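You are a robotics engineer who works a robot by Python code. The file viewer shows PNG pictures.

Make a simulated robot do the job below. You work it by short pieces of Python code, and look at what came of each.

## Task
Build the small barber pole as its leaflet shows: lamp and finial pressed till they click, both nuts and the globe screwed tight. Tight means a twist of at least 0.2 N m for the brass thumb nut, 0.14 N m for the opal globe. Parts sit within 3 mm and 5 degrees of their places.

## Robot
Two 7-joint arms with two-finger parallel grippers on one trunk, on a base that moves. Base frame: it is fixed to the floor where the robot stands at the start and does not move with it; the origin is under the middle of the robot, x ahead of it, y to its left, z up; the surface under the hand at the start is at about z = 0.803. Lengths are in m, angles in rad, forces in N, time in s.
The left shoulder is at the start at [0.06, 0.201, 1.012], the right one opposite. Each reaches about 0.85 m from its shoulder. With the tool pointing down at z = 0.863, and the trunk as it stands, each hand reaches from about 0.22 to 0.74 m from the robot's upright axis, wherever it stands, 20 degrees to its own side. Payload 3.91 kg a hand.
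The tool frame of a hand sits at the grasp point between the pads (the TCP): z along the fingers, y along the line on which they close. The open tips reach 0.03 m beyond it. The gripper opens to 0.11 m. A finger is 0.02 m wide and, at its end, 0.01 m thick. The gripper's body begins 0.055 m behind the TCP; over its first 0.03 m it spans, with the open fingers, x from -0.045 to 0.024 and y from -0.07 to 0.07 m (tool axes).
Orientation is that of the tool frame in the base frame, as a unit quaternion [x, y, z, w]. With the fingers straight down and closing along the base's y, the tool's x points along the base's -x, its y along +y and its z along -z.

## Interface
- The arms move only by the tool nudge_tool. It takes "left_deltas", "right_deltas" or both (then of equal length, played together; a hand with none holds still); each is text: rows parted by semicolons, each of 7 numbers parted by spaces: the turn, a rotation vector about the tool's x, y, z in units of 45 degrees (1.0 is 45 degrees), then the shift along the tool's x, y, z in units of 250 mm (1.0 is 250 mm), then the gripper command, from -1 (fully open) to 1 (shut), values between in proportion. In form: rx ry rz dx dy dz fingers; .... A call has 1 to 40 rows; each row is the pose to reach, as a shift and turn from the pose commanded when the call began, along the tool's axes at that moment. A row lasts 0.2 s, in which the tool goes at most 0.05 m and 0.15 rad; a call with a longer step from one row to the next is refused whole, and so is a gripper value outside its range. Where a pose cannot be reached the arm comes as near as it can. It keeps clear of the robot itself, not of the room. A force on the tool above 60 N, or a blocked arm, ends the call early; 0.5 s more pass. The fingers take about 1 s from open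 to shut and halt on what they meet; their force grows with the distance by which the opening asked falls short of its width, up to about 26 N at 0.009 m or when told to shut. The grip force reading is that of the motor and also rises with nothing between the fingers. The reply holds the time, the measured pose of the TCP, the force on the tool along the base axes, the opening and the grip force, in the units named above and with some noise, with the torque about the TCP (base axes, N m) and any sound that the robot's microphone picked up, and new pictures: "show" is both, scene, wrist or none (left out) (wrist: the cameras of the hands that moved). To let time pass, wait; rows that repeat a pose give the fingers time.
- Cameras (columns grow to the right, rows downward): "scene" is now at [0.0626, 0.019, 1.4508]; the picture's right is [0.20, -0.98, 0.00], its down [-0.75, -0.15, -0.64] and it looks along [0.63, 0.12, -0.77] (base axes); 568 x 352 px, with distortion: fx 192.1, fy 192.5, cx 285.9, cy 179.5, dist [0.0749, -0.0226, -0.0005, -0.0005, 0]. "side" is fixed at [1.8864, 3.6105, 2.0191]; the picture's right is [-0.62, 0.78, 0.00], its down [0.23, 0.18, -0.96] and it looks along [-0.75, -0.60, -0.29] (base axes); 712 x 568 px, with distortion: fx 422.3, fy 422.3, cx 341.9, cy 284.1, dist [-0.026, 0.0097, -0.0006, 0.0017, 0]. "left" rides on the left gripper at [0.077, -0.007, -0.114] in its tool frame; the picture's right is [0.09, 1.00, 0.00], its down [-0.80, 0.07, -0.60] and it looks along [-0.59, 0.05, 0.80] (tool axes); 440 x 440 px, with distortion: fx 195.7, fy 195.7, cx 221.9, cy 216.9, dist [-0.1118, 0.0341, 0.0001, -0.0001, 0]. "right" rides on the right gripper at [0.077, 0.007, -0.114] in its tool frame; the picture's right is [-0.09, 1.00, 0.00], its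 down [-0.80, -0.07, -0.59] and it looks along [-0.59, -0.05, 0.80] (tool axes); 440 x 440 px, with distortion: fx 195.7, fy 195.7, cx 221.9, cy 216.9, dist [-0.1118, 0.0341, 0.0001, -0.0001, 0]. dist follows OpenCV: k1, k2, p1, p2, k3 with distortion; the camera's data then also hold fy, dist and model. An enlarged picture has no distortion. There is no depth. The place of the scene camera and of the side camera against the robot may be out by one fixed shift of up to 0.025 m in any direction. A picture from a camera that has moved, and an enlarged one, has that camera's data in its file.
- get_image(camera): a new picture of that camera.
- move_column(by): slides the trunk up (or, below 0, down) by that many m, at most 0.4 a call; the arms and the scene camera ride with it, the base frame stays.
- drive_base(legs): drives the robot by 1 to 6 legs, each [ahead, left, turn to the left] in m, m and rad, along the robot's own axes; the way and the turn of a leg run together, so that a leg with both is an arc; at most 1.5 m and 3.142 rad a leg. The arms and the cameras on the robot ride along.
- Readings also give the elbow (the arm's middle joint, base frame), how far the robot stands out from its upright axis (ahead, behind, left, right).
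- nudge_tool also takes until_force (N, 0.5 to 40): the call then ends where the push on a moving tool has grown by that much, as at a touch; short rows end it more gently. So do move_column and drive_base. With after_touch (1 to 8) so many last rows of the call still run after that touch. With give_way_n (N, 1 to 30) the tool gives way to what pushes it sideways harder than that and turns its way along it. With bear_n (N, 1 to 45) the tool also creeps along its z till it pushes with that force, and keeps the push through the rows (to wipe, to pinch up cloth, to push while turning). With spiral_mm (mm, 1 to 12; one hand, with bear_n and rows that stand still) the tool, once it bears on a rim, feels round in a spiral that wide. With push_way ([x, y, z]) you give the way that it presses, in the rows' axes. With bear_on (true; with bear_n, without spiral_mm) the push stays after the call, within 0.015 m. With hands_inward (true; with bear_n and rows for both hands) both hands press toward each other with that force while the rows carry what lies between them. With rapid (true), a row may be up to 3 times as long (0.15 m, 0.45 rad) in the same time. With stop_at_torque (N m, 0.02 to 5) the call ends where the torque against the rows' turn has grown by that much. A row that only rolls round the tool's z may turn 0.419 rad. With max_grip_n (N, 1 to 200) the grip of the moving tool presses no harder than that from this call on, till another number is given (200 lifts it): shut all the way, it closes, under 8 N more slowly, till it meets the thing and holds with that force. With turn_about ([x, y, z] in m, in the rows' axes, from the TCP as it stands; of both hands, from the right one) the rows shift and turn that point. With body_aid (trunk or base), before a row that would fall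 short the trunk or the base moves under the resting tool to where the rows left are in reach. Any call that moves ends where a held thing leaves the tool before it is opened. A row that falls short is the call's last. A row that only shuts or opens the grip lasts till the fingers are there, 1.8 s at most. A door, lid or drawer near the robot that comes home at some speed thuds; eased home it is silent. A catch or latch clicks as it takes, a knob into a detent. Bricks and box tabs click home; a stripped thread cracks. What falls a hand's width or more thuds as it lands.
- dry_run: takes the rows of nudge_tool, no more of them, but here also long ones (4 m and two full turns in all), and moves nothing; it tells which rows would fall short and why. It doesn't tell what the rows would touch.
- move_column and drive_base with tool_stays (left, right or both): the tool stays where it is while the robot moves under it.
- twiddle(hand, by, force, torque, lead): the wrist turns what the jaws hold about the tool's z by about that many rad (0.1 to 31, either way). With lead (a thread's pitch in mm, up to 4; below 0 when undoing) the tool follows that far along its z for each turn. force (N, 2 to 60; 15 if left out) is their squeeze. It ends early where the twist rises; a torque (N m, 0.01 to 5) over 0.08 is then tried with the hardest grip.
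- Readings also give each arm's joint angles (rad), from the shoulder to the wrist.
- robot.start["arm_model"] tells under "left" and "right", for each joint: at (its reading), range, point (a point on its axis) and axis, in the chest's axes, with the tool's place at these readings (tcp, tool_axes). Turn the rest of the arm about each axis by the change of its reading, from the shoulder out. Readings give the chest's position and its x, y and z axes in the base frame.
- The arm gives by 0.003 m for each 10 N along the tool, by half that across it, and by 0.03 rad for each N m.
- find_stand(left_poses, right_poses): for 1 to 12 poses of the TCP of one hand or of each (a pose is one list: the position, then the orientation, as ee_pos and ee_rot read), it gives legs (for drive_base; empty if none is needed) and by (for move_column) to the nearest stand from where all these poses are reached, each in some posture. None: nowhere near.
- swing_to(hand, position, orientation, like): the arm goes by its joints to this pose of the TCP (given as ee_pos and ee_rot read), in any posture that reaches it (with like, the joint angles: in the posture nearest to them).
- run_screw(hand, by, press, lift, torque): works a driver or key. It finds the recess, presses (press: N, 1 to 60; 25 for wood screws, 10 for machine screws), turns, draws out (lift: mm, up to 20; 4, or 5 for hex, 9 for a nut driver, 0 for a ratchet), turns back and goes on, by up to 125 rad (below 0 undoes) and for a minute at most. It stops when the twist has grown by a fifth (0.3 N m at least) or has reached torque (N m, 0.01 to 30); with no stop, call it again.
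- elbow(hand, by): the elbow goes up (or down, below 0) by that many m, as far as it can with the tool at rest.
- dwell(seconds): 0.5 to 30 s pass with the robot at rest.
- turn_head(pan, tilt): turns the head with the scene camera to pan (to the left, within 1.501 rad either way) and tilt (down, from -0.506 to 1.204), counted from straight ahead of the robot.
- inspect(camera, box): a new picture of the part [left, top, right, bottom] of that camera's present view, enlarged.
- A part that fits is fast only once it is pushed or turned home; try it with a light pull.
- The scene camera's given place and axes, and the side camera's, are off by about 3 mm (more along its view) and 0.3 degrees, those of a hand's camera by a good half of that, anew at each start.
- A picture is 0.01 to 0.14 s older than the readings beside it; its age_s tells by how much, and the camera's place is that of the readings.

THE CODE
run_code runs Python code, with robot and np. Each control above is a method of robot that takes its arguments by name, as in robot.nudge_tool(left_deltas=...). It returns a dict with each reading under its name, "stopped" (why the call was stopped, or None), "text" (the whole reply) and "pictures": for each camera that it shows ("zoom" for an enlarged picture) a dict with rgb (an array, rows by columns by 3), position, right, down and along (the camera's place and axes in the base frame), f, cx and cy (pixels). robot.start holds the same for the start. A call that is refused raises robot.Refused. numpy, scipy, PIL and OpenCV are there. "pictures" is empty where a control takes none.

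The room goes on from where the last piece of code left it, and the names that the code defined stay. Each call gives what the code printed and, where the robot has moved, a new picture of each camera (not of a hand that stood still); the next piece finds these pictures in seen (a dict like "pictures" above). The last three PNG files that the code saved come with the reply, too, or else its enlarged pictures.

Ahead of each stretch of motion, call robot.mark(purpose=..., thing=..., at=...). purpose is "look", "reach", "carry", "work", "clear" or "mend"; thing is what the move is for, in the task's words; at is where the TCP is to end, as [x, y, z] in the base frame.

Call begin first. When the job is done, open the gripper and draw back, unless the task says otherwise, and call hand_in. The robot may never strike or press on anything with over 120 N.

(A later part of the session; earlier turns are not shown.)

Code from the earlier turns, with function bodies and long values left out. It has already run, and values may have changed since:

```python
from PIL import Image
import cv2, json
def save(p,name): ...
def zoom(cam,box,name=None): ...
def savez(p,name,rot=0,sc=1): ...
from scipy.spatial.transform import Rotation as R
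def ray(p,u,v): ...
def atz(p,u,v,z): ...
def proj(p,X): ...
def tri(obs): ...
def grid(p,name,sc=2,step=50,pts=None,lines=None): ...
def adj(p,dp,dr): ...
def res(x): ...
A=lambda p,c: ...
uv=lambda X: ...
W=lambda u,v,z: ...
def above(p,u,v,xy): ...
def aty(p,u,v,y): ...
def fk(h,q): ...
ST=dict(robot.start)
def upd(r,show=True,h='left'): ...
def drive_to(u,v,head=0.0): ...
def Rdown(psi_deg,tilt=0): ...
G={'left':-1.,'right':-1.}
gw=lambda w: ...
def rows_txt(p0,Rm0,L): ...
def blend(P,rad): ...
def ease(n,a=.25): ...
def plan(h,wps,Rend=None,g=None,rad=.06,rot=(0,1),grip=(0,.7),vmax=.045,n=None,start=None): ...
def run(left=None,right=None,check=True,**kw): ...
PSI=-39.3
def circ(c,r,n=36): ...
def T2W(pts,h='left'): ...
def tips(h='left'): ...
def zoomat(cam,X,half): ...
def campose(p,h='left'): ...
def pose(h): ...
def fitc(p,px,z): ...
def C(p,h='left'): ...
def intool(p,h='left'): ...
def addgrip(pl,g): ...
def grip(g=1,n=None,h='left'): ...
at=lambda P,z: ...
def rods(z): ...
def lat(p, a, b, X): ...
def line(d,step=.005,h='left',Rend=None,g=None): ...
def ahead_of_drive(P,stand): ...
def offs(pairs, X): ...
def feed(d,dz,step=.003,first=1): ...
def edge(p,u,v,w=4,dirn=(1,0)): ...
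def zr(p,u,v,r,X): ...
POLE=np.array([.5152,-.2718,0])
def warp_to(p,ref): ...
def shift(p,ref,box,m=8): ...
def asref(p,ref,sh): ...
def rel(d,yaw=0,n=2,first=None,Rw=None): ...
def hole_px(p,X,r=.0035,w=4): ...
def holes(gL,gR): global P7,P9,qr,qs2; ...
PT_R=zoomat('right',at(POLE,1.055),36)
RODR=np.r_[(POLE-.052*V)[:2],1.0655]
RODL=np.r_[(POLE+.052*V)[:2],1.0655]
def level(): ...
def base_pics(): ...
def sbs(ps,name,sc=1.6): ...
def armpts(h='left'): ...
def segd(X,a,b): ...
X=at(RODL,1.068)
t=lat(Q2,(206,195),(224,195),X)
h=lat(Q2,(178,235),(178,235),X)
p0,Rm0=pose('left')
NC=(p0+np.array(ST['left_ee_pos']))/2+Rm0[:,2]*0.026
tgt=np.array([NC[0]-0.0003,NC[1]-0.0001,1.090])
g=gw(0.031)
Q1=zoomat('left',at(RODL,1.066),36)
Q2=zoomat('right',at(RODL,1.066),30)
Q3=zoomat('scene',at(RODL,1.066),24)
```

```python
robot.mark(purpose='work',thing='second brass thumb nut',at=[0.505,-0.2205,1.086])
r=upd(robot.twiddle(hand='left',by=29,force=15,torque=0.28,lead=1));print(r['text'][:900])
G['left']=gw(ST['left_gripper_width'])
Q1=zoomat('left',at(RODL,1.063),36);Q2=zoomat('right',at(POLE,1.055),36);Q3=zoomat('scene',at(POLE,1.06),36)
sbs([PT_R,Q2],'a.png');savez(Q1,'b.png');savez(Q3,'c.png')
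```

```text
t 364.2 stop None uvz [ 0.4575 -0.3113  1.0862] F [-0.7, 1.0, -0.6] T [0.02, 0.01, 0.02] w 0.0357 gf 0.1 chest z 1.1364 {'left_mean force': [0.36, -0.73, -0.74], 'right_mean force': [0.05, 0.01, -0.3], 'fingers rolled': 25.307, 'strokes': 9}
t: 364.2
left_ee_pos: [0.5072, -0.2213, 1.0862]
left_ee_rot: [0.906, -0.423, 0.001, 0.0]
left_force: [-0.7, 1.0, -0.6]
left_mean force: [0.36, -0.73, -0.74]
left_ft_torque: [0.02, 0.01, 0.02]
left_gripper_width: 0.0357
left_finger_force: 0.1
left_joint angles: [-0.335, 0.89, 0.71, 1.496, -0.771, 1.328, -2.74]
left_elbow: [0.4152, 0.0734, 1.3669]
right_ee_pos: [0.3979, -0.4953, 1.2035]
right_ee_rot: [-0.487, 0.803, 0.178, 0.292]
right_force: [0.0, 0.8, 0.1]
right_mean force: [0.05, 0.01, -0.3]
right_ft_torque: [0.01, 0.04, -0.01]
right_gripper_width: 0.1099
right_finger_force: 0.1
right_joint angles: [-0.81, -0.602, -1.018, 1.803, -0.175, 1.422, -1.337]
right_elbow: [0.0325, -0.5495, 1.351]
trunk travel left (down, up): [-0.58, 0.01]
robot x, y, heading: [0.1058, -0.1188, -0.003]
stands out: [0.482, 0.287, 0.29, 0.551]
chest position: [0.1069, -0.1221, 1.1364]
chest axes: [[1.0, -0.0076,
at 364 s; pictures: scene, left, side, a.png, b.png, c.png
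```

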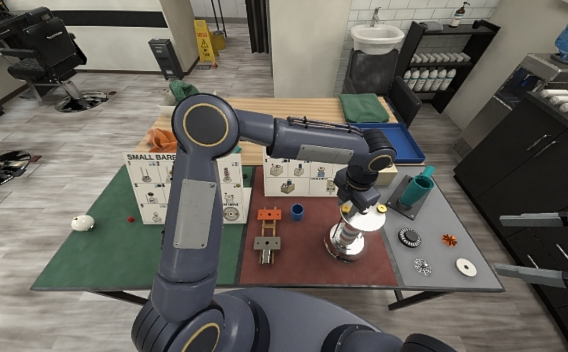

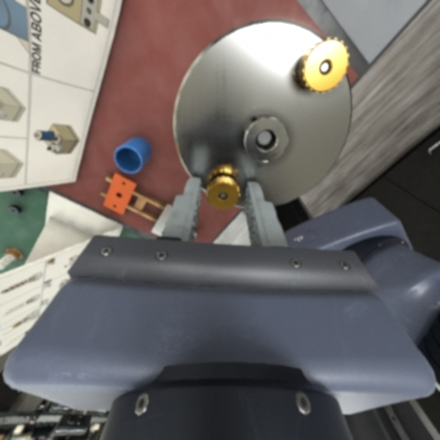

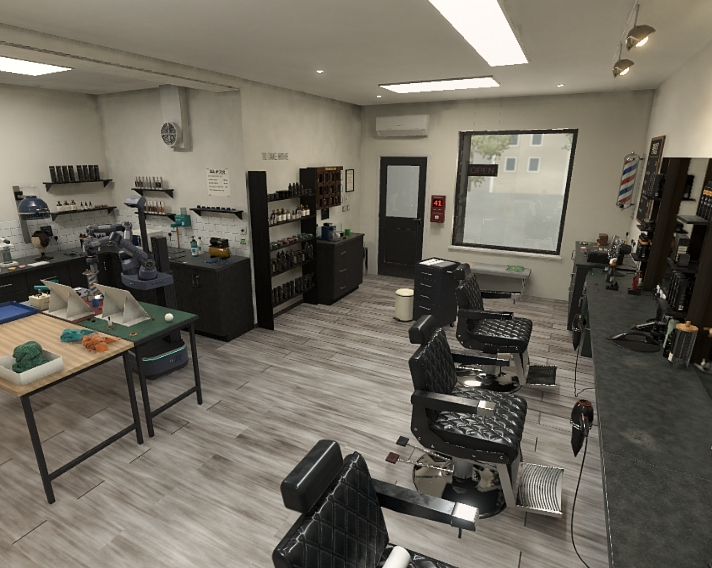

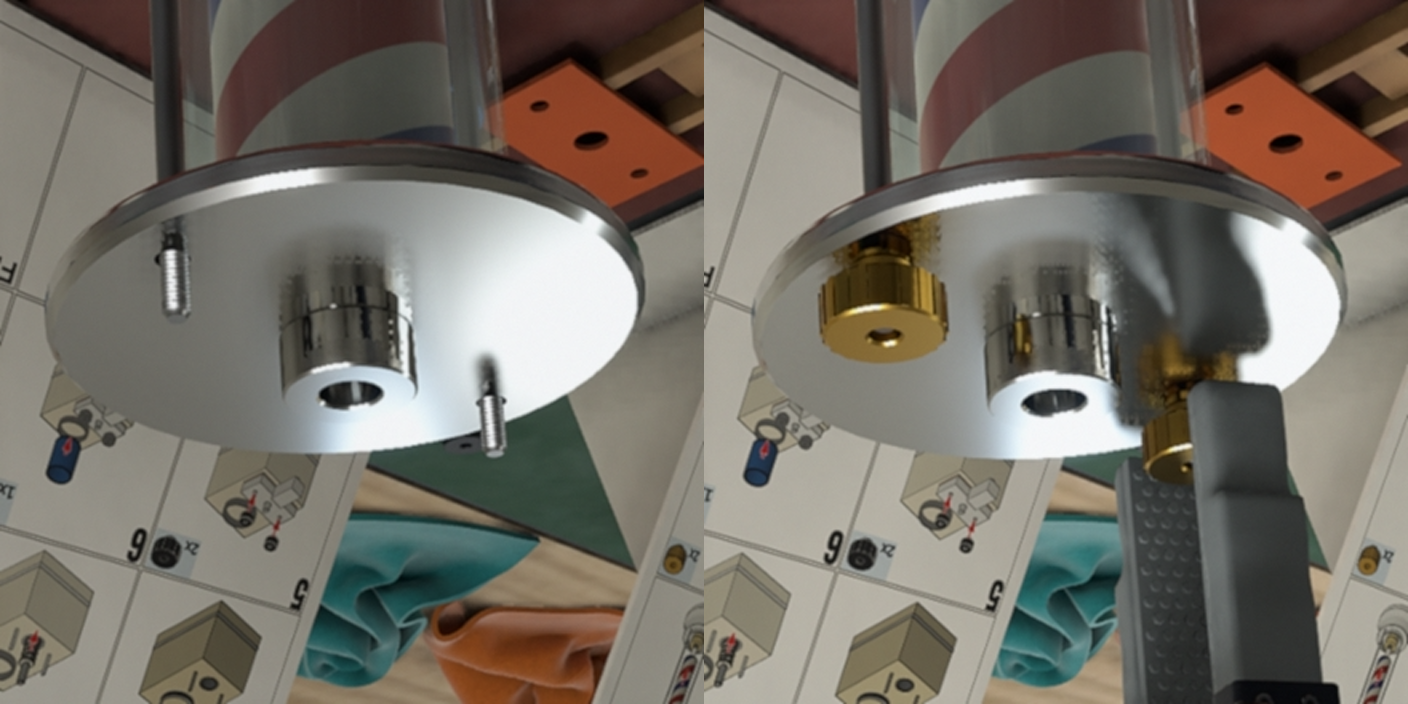

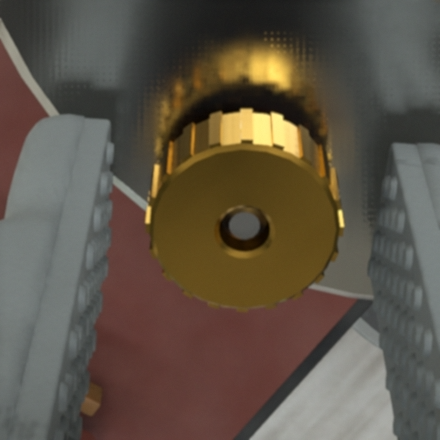

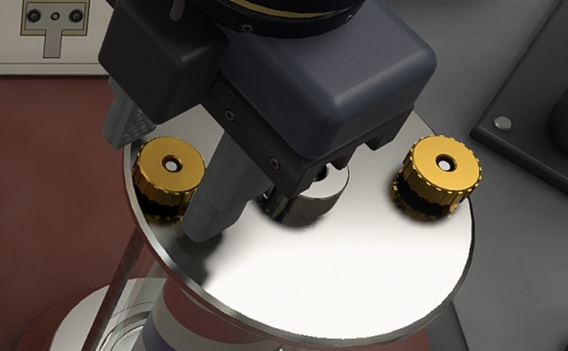

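```python
print(r['text'][900:])
# warp the reference picture on the new one by the camera data (same camera, other crop)
def warp(pa,pb):
    H,Wd=pb['rgb'].shape[:2];uu,vv=np.meshgrid(np.arange(Wd),np.arange(H))
    D=((uu-pb['cx'])/pb['f'])[...,None]*np.array(pb['right'])+((vv-pb['cy'])/pb['f'])[...,None]*np.array(pb['down'])+np.array(pb['along'])
    z=D@np.array(pa['along']);u=D@np.array(pa['right'])/z*pa['f']+pa['cx'];v=D@np.array(pa['down'])/z*pa['f']+pa['cy']
    return cv2.remap(np.asarray(pa['rgb']).astype(np.uint8),u.astype(np.float32),v.astype(np.float32),cv2.INTER_CUBIC)
w_=warp(PT_R,Q2);b=((w_.astype(float)+Q2['rgb'])/2).astype(np.uint8)
Image.fromarray(cv2.resize(b,None,fx=2.4,fy=2.4,interpolation=cv2.INTER_CUBIC)).save('a.png')
print(PT_R['position'],Q2['position'])
```

```text
-0.0012], [0.0076, 1.0, 0.0014], [0.0012, -0.0014, 1.0]]
head pan, tilt: [0.197, 0.874]
fingers rolled: 25.307
strokes: 9
[ 0.3287 -0.605   1.2412] [ 0.3304 -0.6091  1.2412]
at 364 s; pictures: a.png
```

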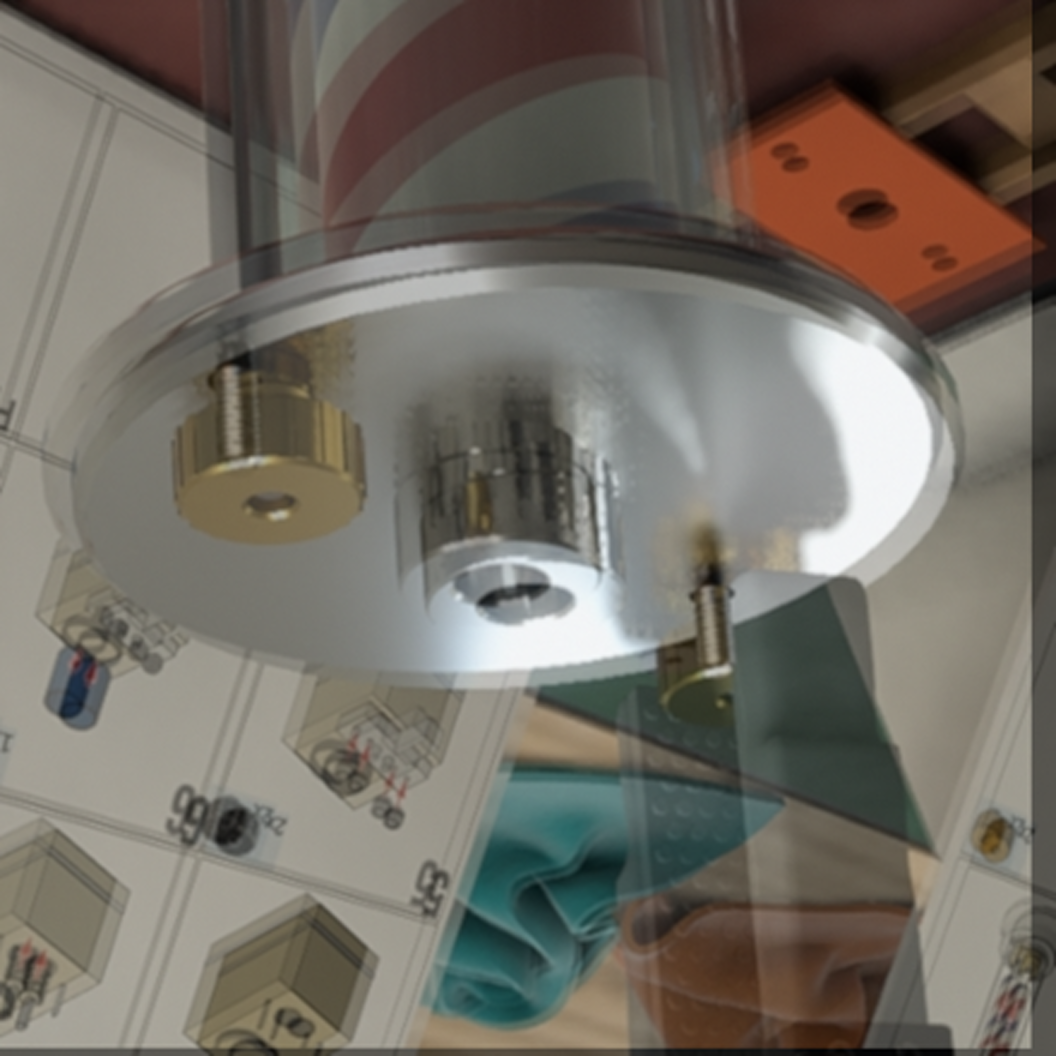

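```python
r=upd(robot.twiddle(hand='left',by=6,force=15,torque=0.28,lead=1));print(r['text'][:200],'...',r['text'][-300:])
G['left']=gw(ST['left_gripper_width']);print(ST['left_joint angles'])
Q1=zoomat('left',at(RODL,1.063),36);Q2=zoomat('right',at(POLE,1.055),36);Q3=zoomat('scene',at(POLE,1.06),36)
sbs([PT_R,Q2],'a.png');savez(Q1,'b.png');savez(Q3,'c.png')
```

```text
t 411.8 stop the twist at the wrist rose to the torque asked for uvz [ 0.4554 -0.3101  1.0883] F [1.6, 0.4, -0.2] T [0.03, 0.0, -0.02] w 0.0365 gf 0.0 chest z 1.1364 {'left_mean force': [-0.23, 0.45, -0.92], 'right_mean force': [0.17, -0.04, -0.27], 'fingers rolled': 4.52, 'strokes': 8}
t: 411.8
left_ee_pos: [0.5049, -0.2205, 1.0883]
left_ee_rot: [-0.388, 0.922, -0.003, 0.0]
left_force: [1.6, 0.4, -0.2]
left_mean force: [-0.23, 0.45, -0.92]
left_ft_torque: [0.03, 0.0, -0.02]
left_gri ...  -0.003]
stands out: [0.458, 0.287, 0.296, 0.551]
chest position: [0.1066, -0.1223, 1.1364]
chest axes: [[1.0, -0.0076, -0.0009], [0.0076, 1.0, 0.0016], [0.0009, -0.0016, 1.0]]
head pan, tilt: [0.197, 0.874]
fingers rolled: 4.52
strokes: 8
stopped: the twist at the wrist rose to the torque asked for
[-0.991, 0.789, -0.333, 1.496, -0.024, 1.115, 1.539]
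at 412 s; pictures: scene, left, side, a.png, b.png, c.png
```

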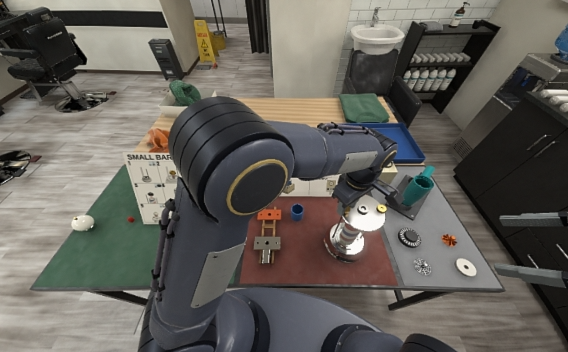

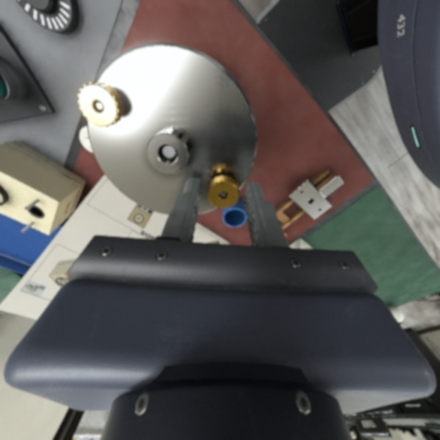

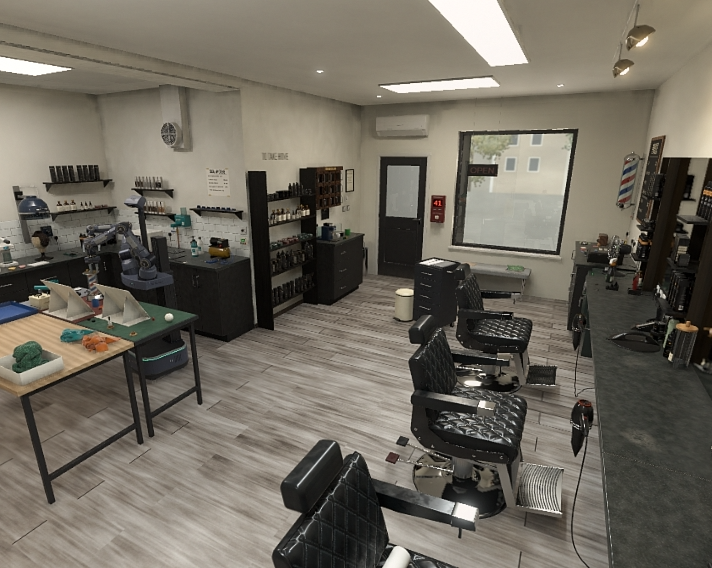

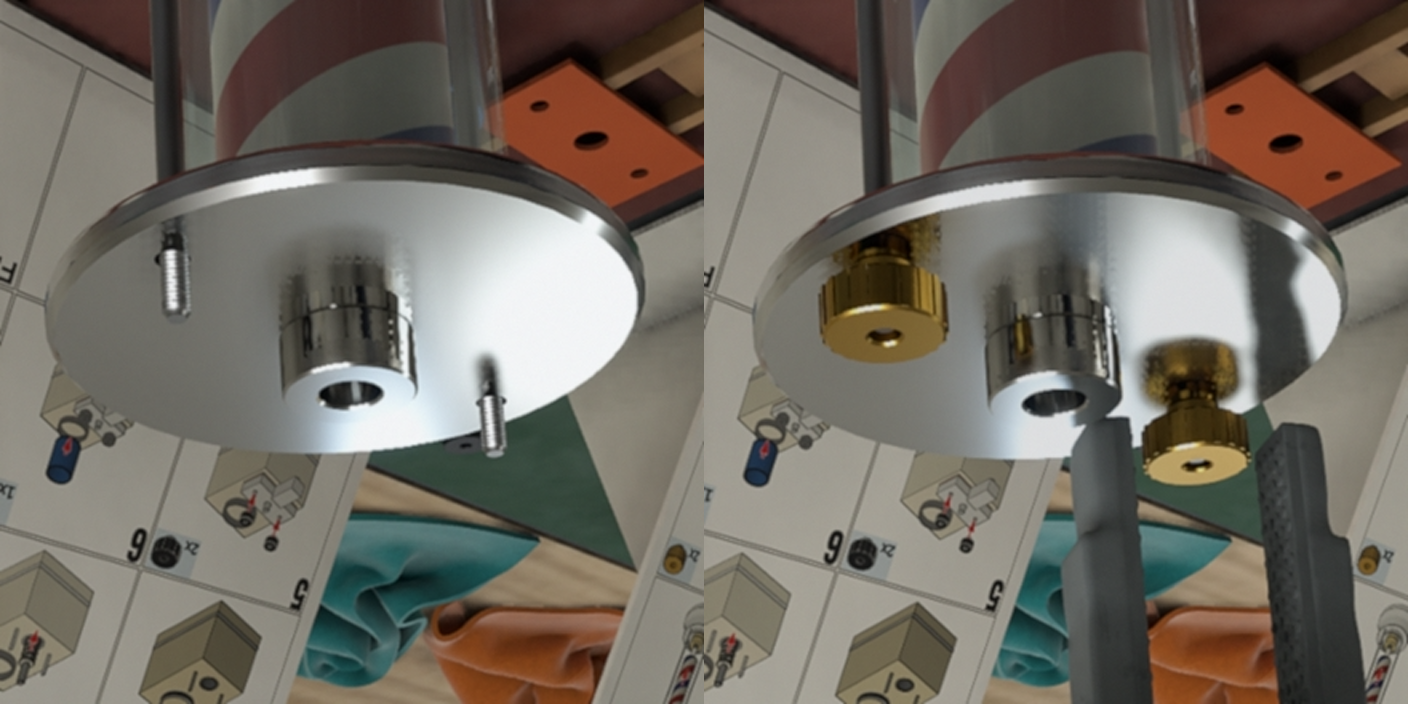

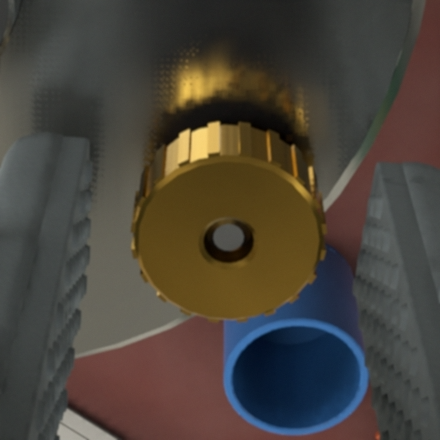

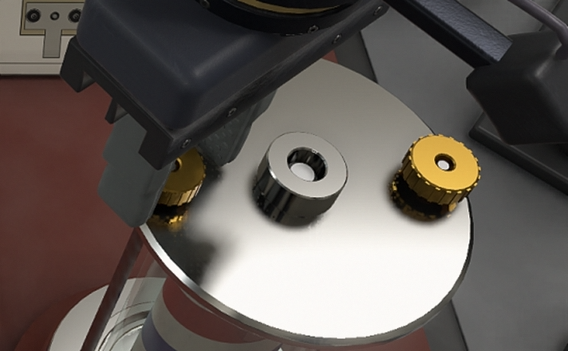

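```python
p0,Rm0=pose('left');N1=np.array([0.5247,-0.3228,1.087])
robot.mark(purpose='reach',thing='first brass thumb nut',at=[float(x) for x in N1])
run(plan('left',[at(p0,1.122),at(N1,1.122),at(N1,1.102)],Rdown(45),g=gw(0.040),rad=.018,vmax=.03))
Q1=zoomat('left',at(RODR,1.066),45);Q2=zoomat('right',at(RODR,1.066),36);Q3=zoomat('scene',at(RODR,1.066),30)
print(pose('left'))
grid(C(Q1),'a.png',2,pts=[at(pose('left')[0],1.0675),at(pose('left')[0],1.052)]);grid(Q2,'b.png',2);grid(Q3,'c.png',2)
```

```text
t 413.7 stop None uvz [ 0.4557 -0.4145  1.1013] F [0.3, 0.7, 0.4] T [0.01, -0.03, -0.03] w 0.0394 gf 0.1 chest z 1.1364 {"left joints allow a turn about the tool's z of": [5.061, -1.745]}
(array([ 0.5245, -0.3218,  1.102 ]), array([[-0.7107, -0.7035, -0.0017],
       [-0.7035,  0.7107, -0.0011],
       [ 0.002 ,  0.0005, -1.    ]]))
at 414 s; pictures: scene, left, side, a.png, b.png, c.png
```

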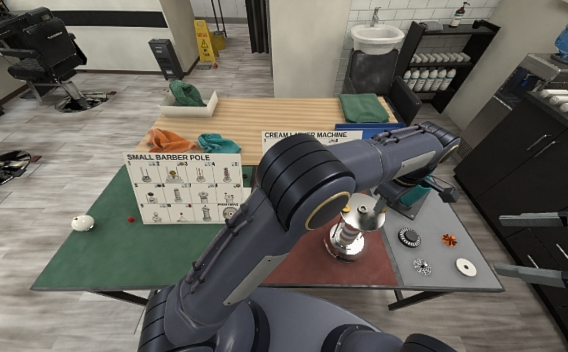

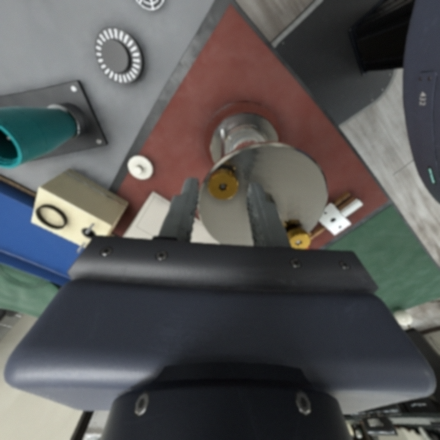

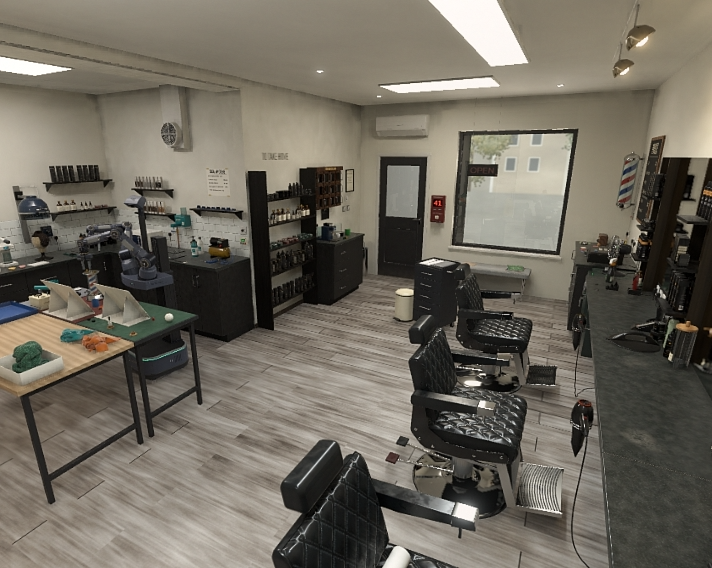

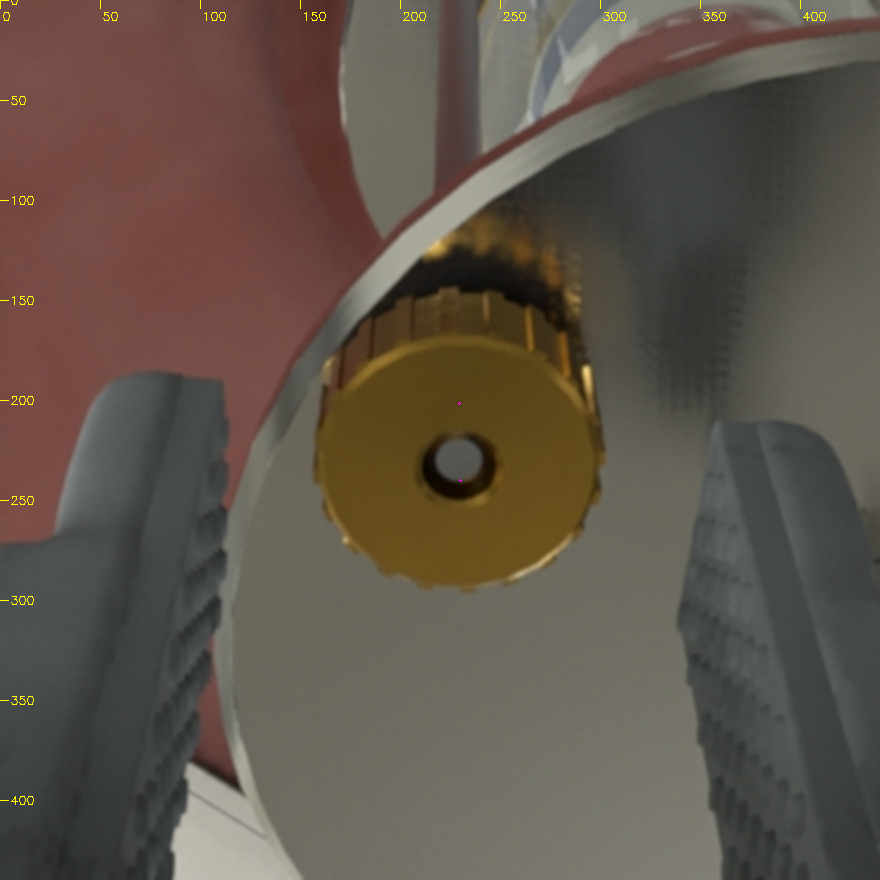

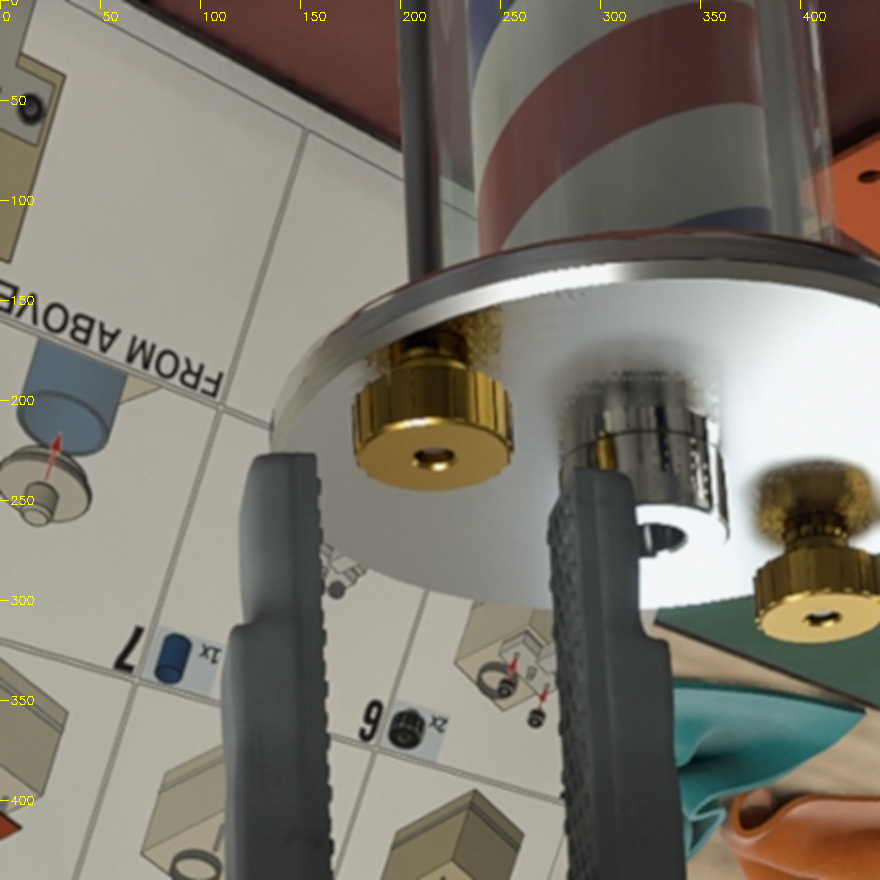

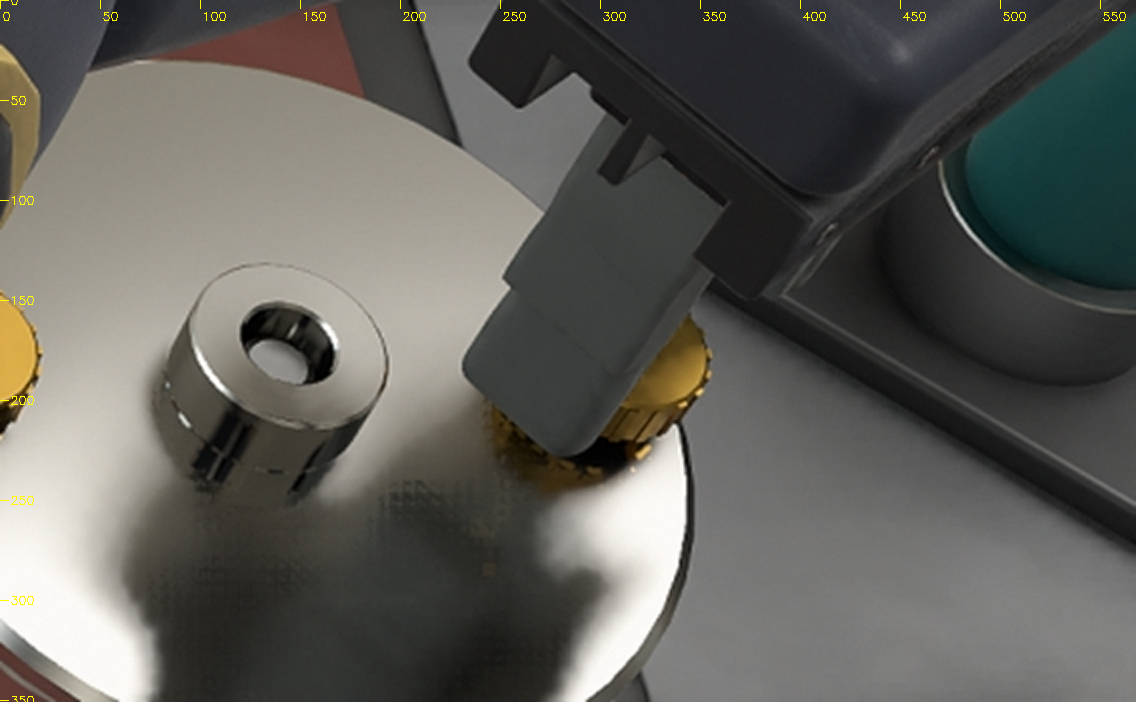

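```python
c=atz(C(Q1),229.5,234,1.0665);p0,Rm0=pose('left');print(c,p0)
d=np.r_[(c-p0)[:2],1.0865-p0[2]];print(d)
run(rel(d,0,3,1))
robot.mark(purpose='work',thing='first brass thumb nut',at=[float(c[0]),float(c[1]),1.086])
r=upd(robot.twiddle(hand='left',by=8,force=25,torque=0.28,lead=1));print(r['text'][-120:])
G['left']=gw(ST['left_gripper_width']);print(ST['left_joint angles'])
Q1=zoomat('left',at(RODR,1.063),36);Q2=zoomat('right',at(POLE,1.055),36);Q3=zoomat('scene',at(POLE,1.06),36)
sbs([PT_R,Q2],'a.png');savez(Q1,'b.png');savez(Q3,'c.png')
```

```text
[ 0.5241 -0.3223  1.0665] [ 0.5245 -0.3218  1.102 ]
[-0.0004 -0.0005 -0.0155]
t 414.5 stop None uvz [ 0.456  -0.4149  1.0856] F [-0.1, 0.0, 1.3] T [0.0, -0.03, -0.02] w 0.0394 gf 0.1 chest z 1.1364 {"left joints allow a turn about the tool's z of": [5.061, -1.745]}
t 427.2 stop the twist at the wrist rose to the torque asked for uvz [ 0.4556 -0.4139  1.0857] F [-0.1, 0.1, 0.7] T [0.01, 0.0, -0.03] w 0.0364 gf 0.0 chest z 1.1364 {'left_mean force': [0.3, -0.15, -0.08], 'right_mean force': [0.28, -0.02, -0.13], 'fingers rolled': 3.927, 'strokes': 3}
 pan, tilt: [0.197, 0.874]
fingers rolled: 3.927
strokes: 3
stopped: the twist at the wrist rose to the torque asked for
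[-0.721, 1.065, 0.311, 1.066, -0.487, 1.363, -1.04]
at 427 s; pictures: scene, left, side, a.png, b.png, c.png
```

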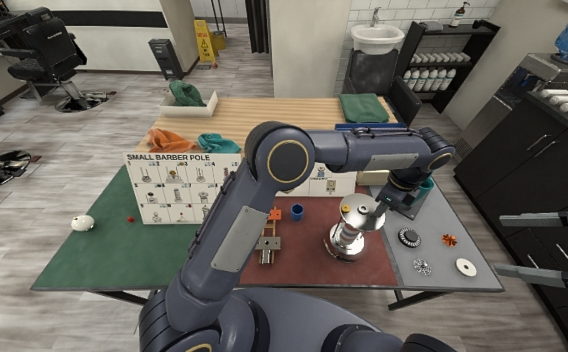

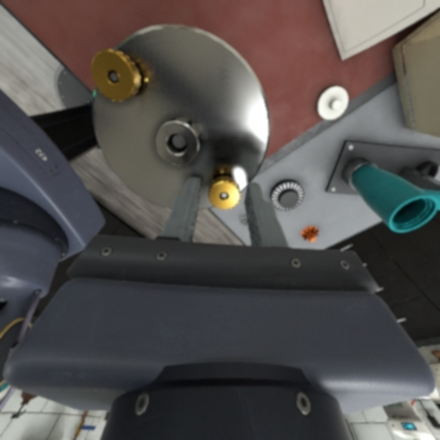

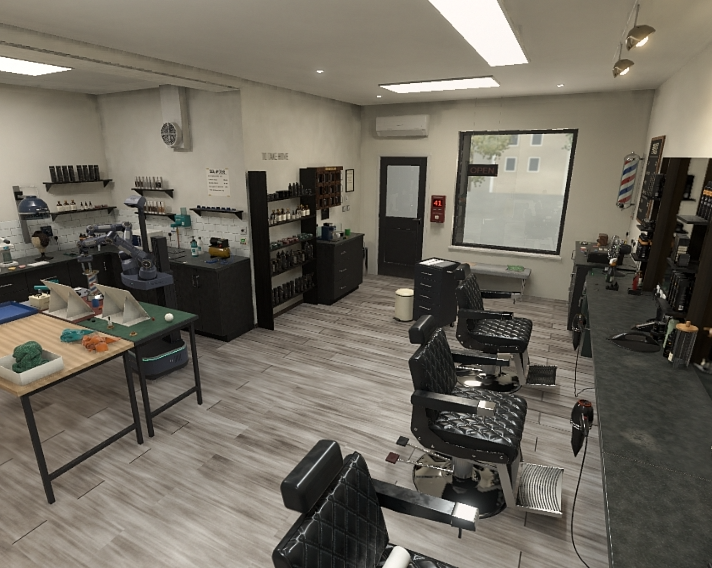

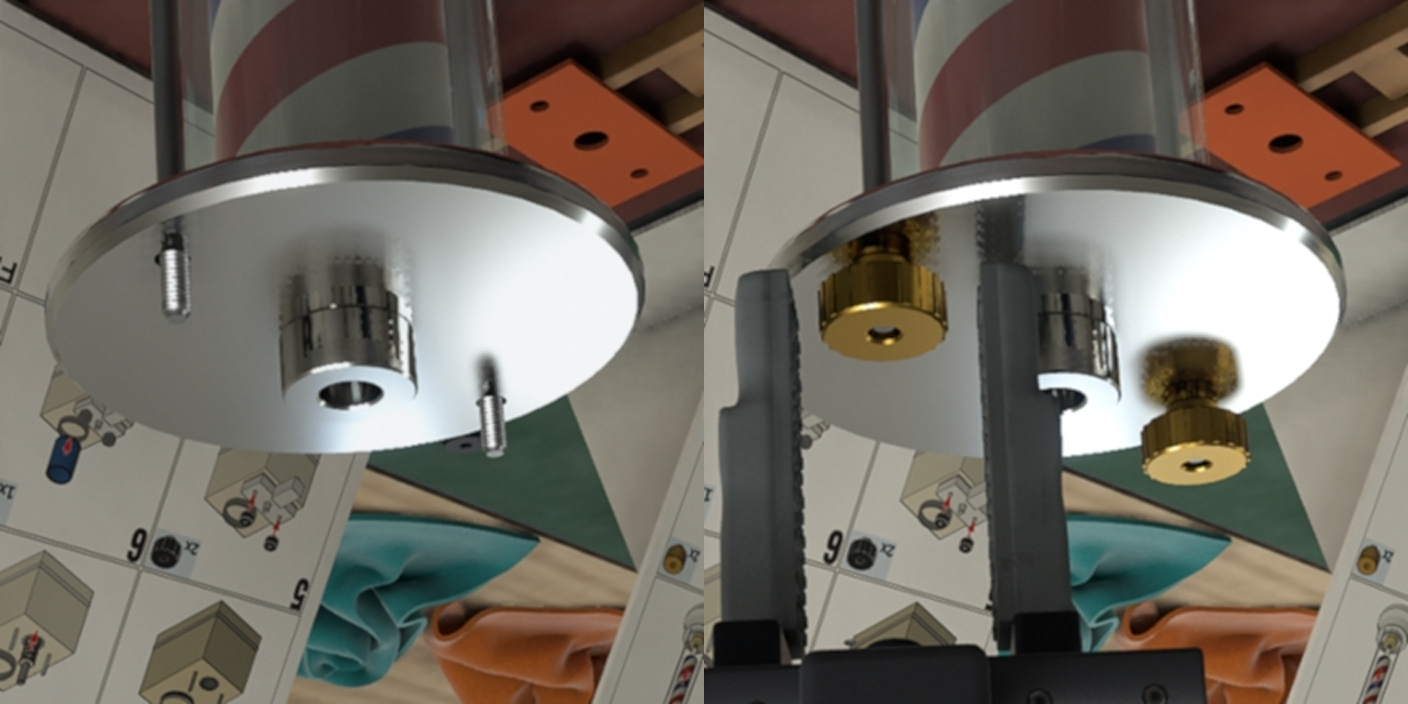

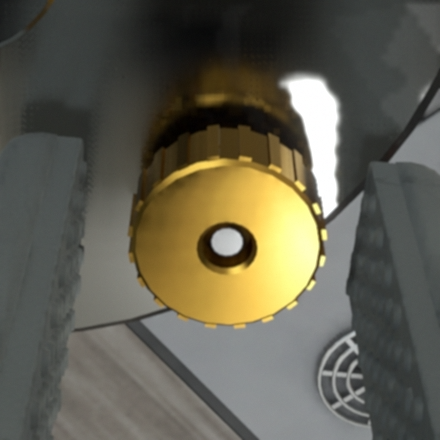

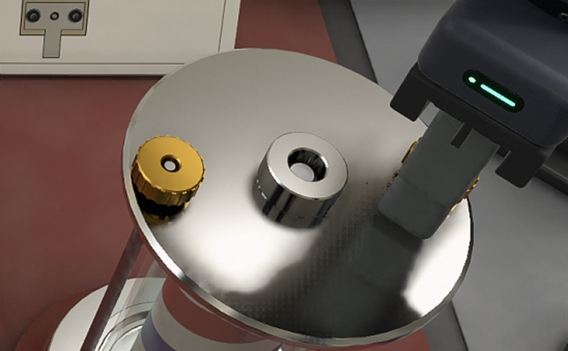

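```python
B1=zoomat('left',at(POLE,1.062),40);B2=zoomat('scene',W(.5248,.662,.845),24);B3=zoom('scene',[135,185,205,228])
grid(C(B1),'a.png',2,pts=[at(POLE,1.065)]);grid(A(B2,0),'b.png',2,pts=[W(.5248,.662,.884),W(.5248,.662,.846),W(.5248,.662,.805)]);grid(B3,'c.png',2)
print(pose('left'))
q=lambda Rm:[float(x) for x in R.from_matrix(Rm).as_quat()]
GL=W(.5248,.662,0);FI=W(.555,.517,0)
for name,ps in [('globe',[list(at(GL,.862))+q(Rdown(40)),list(at(GL,1.0))+q(Rdown(40))]),
                ('finial',[list(at(FI,.84))+q(Rdown(30)),list(at(FI,1.0))+q(Rdown(30))]),
                ('fin+pole',[list(at(FI,.84))+q(Rdown(30)),list(at(POLE,1.2))+q(Rdown(PSI))]),
                ('all',[list(at(GL,.862))+q(Rdown(40)),list(at(FI,.84))+q(Rdown(30)),list(at(POLE,1.2))+q(Rdown(PSI))])]:
    print(name,robot.find_stand(left_poses=[[float(x) for x in p] for p in ps])['text'][:300])
```

```text
(array([ 0.524 , -0.3237,  1.0863]), array([[ 0.5425,  0.84  , -0.0092],
       [ 0.84  , -0.5425, -0.0014],
       [-0.0062, -0.0069, -1.    ]]))
globe legs: [[0.0, 0.225, 0.0]]
by: 0.0
finial legs: [[0.075, 0.075, 0.0]]
by: 0.0
fin+pole legs: [[0.15, 0.075, 0.0], [0.0, 0.0, -0.262]]
by: 0.0
all legs: [[0.15, 0.15, 0.0]]
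by: 0.0
at 427 s; pictures: scene, side, a.png, b.png, c.png
```

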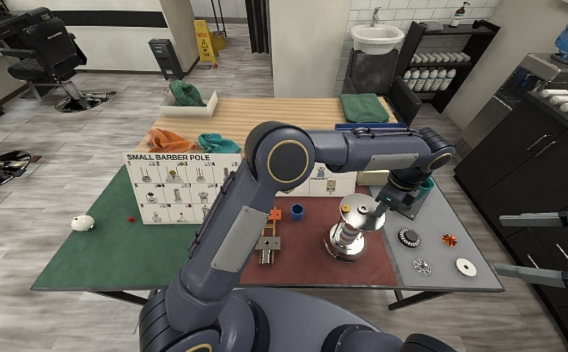

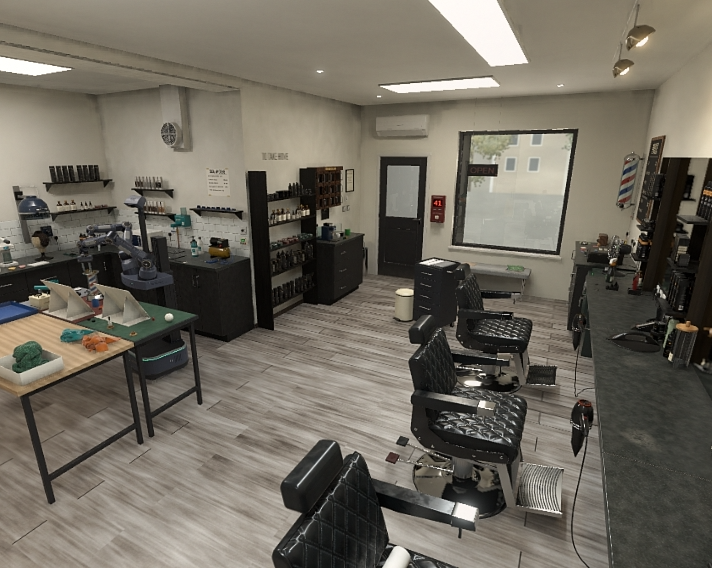

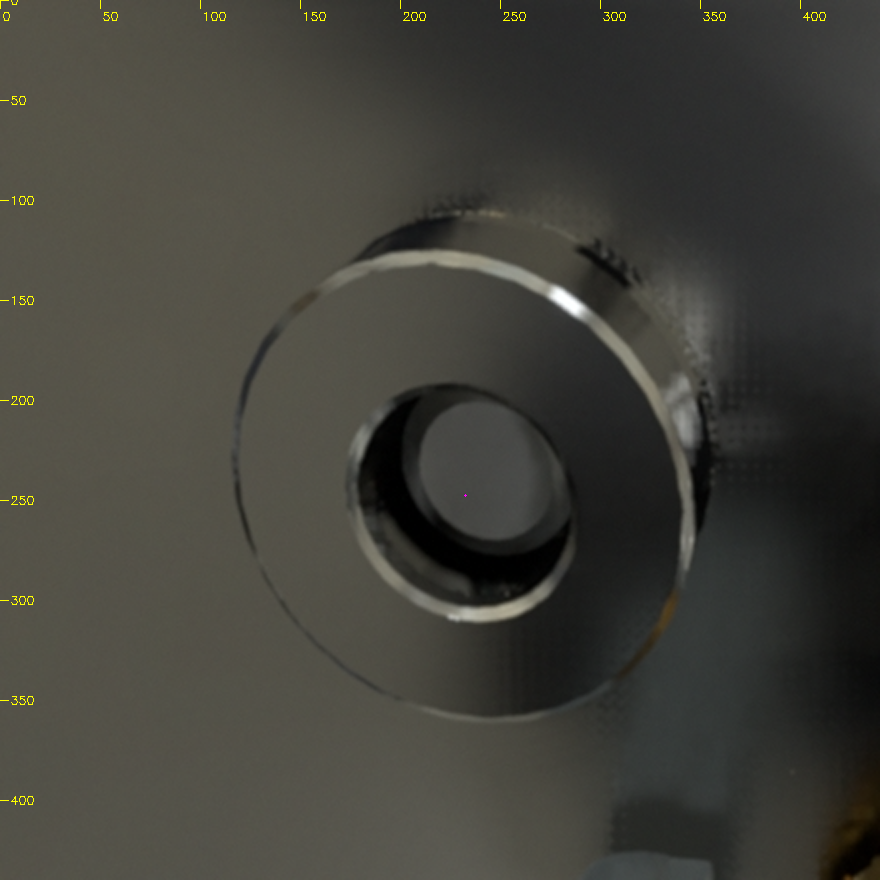

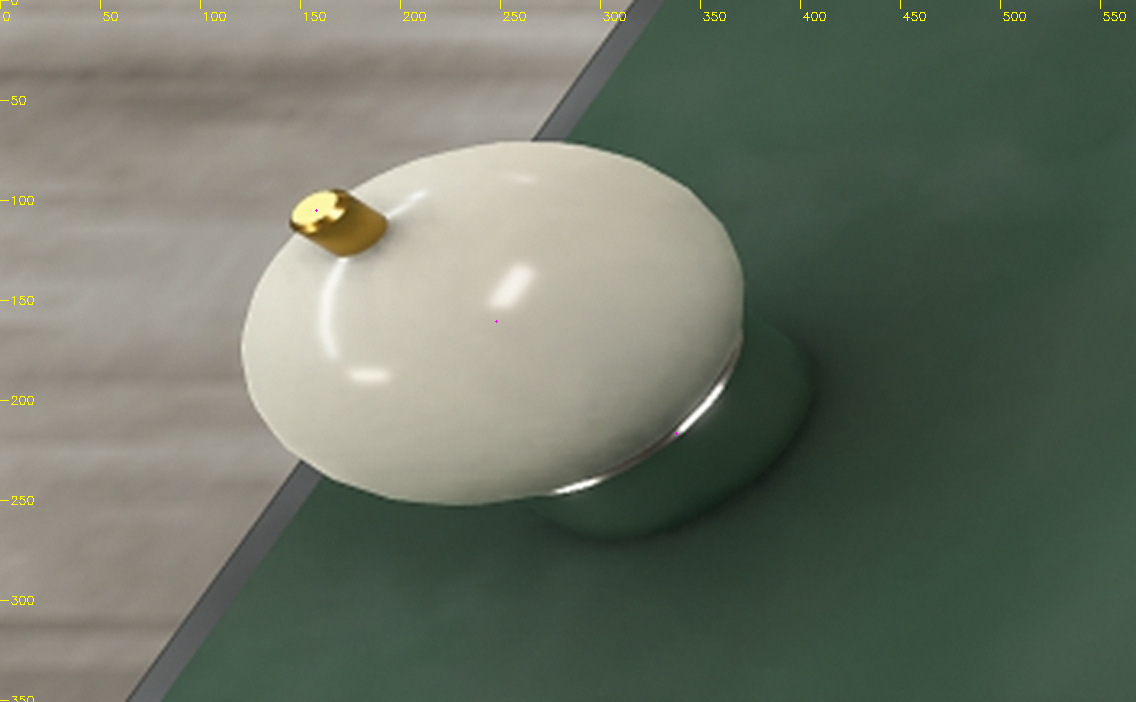

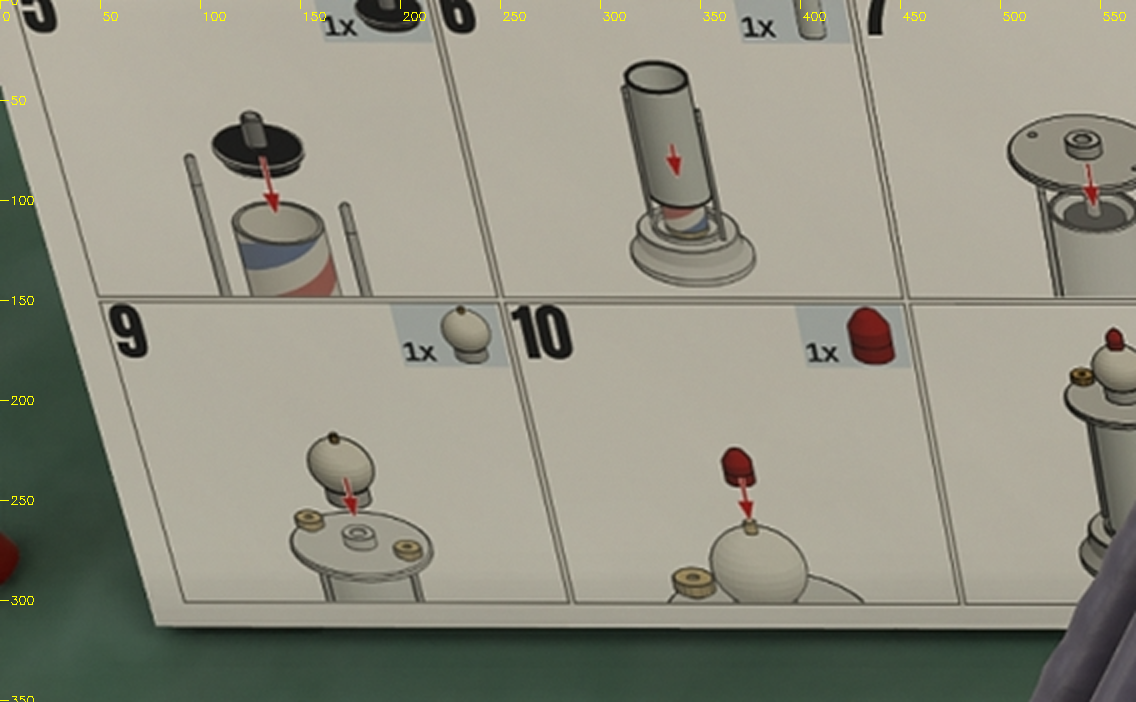

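```python
STAND_G=(.135,.04);STAND_B=(.135,-.10)
s=robot.get_image(camera='scene')['pictures']['scene']
print('table edge',uv(atz(A(s,0),120,290,.803)),uv(atz(A(s,0),330,288,.803)))
p0,Rm0=pose('left');H=ahead_of_drive(at(GL,.955),STAND_G);print(uv(H))
robot.mark(purpose='reach',thing='opal globe',at=[float(x) for x in at(GL,.862)])
pl=plan('left',[at(p0,1.15),W(.50,-.15,1.16),W(.49,.2,1.12),H],Rdown(45),g=gw(.085),rad=.04,rot=(.06,.97),grip=(.08,.6))
print(len(pl[2]));print(np.array([uv(x[0]) for x in pl[2]]))
print(robot.dry_run(left_deltas=rows_txt(*pl))['text'])
```

```text
table edge [0.2989 0.4253 0.803 ] [ 0.2983 -0.2832  0.803 ]
[0.4722 0.4818 0.955 ]
30
[[ 0.4551 -0.415   1.0893]
 [ 0.4551 -0.415   1.0981]
 [ 0.4551 -0.4149  1.1129]
 [ 0.4559 -0.4104  1.1328]
 [ 0.4592 -0.3907  1.1491]
 [ 0.4646 -0.359   1.1521]
 [ 0.471  -0.3212  1.1535]
 [ 0.4784 -0.2777  1.1552]
 [ 0.4857 -0.2341  1.1568]
 [ 0.4931 -0.1906  1.1585]
 [ 0.4983 -0.1467  1.1584]
 [ 0.4986 -0.1027  1.1546]
 [ 0.4974 -0.0588  1.1496]
 [ 0.4961 -0.0149  1.1446]
 [ 0.4949  0.029   1.1395]
 [ 0.4936  0.0729  1.1345]
 [ 0.4924  0.1168  1.1295]
 [ 0.4911  0.1608  1.1245]
 [ 0.4895  0.2036  1.1144]
 [ 0.4873  0.2431  1.0948]
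 [ 0.4849  0.2812  1.0725]
 [ 0.4825  0.3193  1.0502]
 [ 0.4801  0.3574  1.0279]
 [ 0.478   0.3904  1.0085]
 [ 0.4762  0.4184  0.9922]
 [ 0.4748  0.4412  0.9788]
 [ 0.4736  0.459   0.9684]
 [ 0.4728  0.4717  0.9609]
 [ 0.4724  0.4793  0.9565]
 [ 0.4722  0.4818  0.955 ]]
every row is in reach
at 427 s; pictures: scene, side
```

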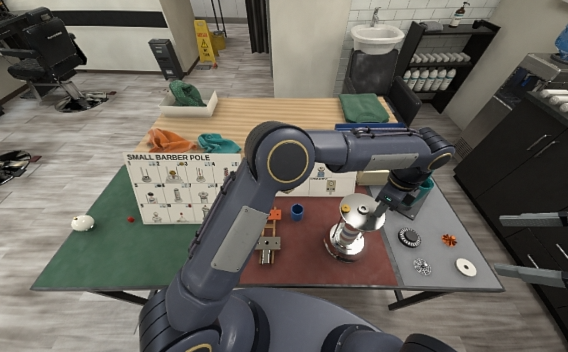

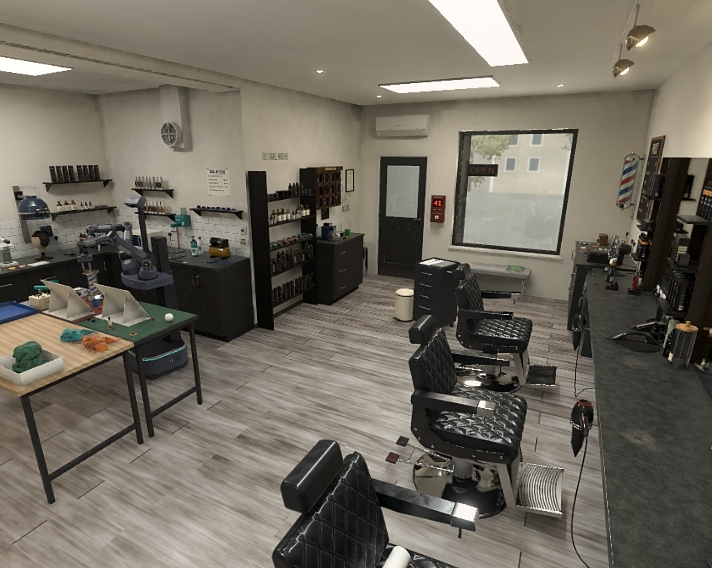

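```python
import linecache
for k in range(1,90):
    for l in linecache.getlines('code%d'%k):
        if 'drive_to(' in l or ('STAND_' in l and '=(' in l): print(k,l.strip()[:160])
Z=zoom('side',[70,190,220,390]);savez(Z,'a.png',sc=1.5)
```

```text
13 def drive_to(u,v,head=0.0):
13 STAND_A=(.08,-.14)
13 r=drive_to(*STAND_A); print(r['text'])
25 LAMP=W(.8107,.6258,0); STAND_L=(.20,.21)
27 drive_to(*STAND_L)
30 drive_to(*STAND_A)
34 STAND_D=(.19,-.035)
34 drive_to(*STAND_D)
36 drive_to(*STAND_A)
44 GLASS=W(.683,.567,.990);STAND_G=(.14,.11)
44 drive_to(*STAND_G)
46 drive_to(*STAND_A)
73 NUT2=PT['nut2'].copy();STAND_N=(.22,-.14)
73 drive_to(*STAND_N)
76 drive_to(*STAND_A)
at 427 s; pictures: a.png
```

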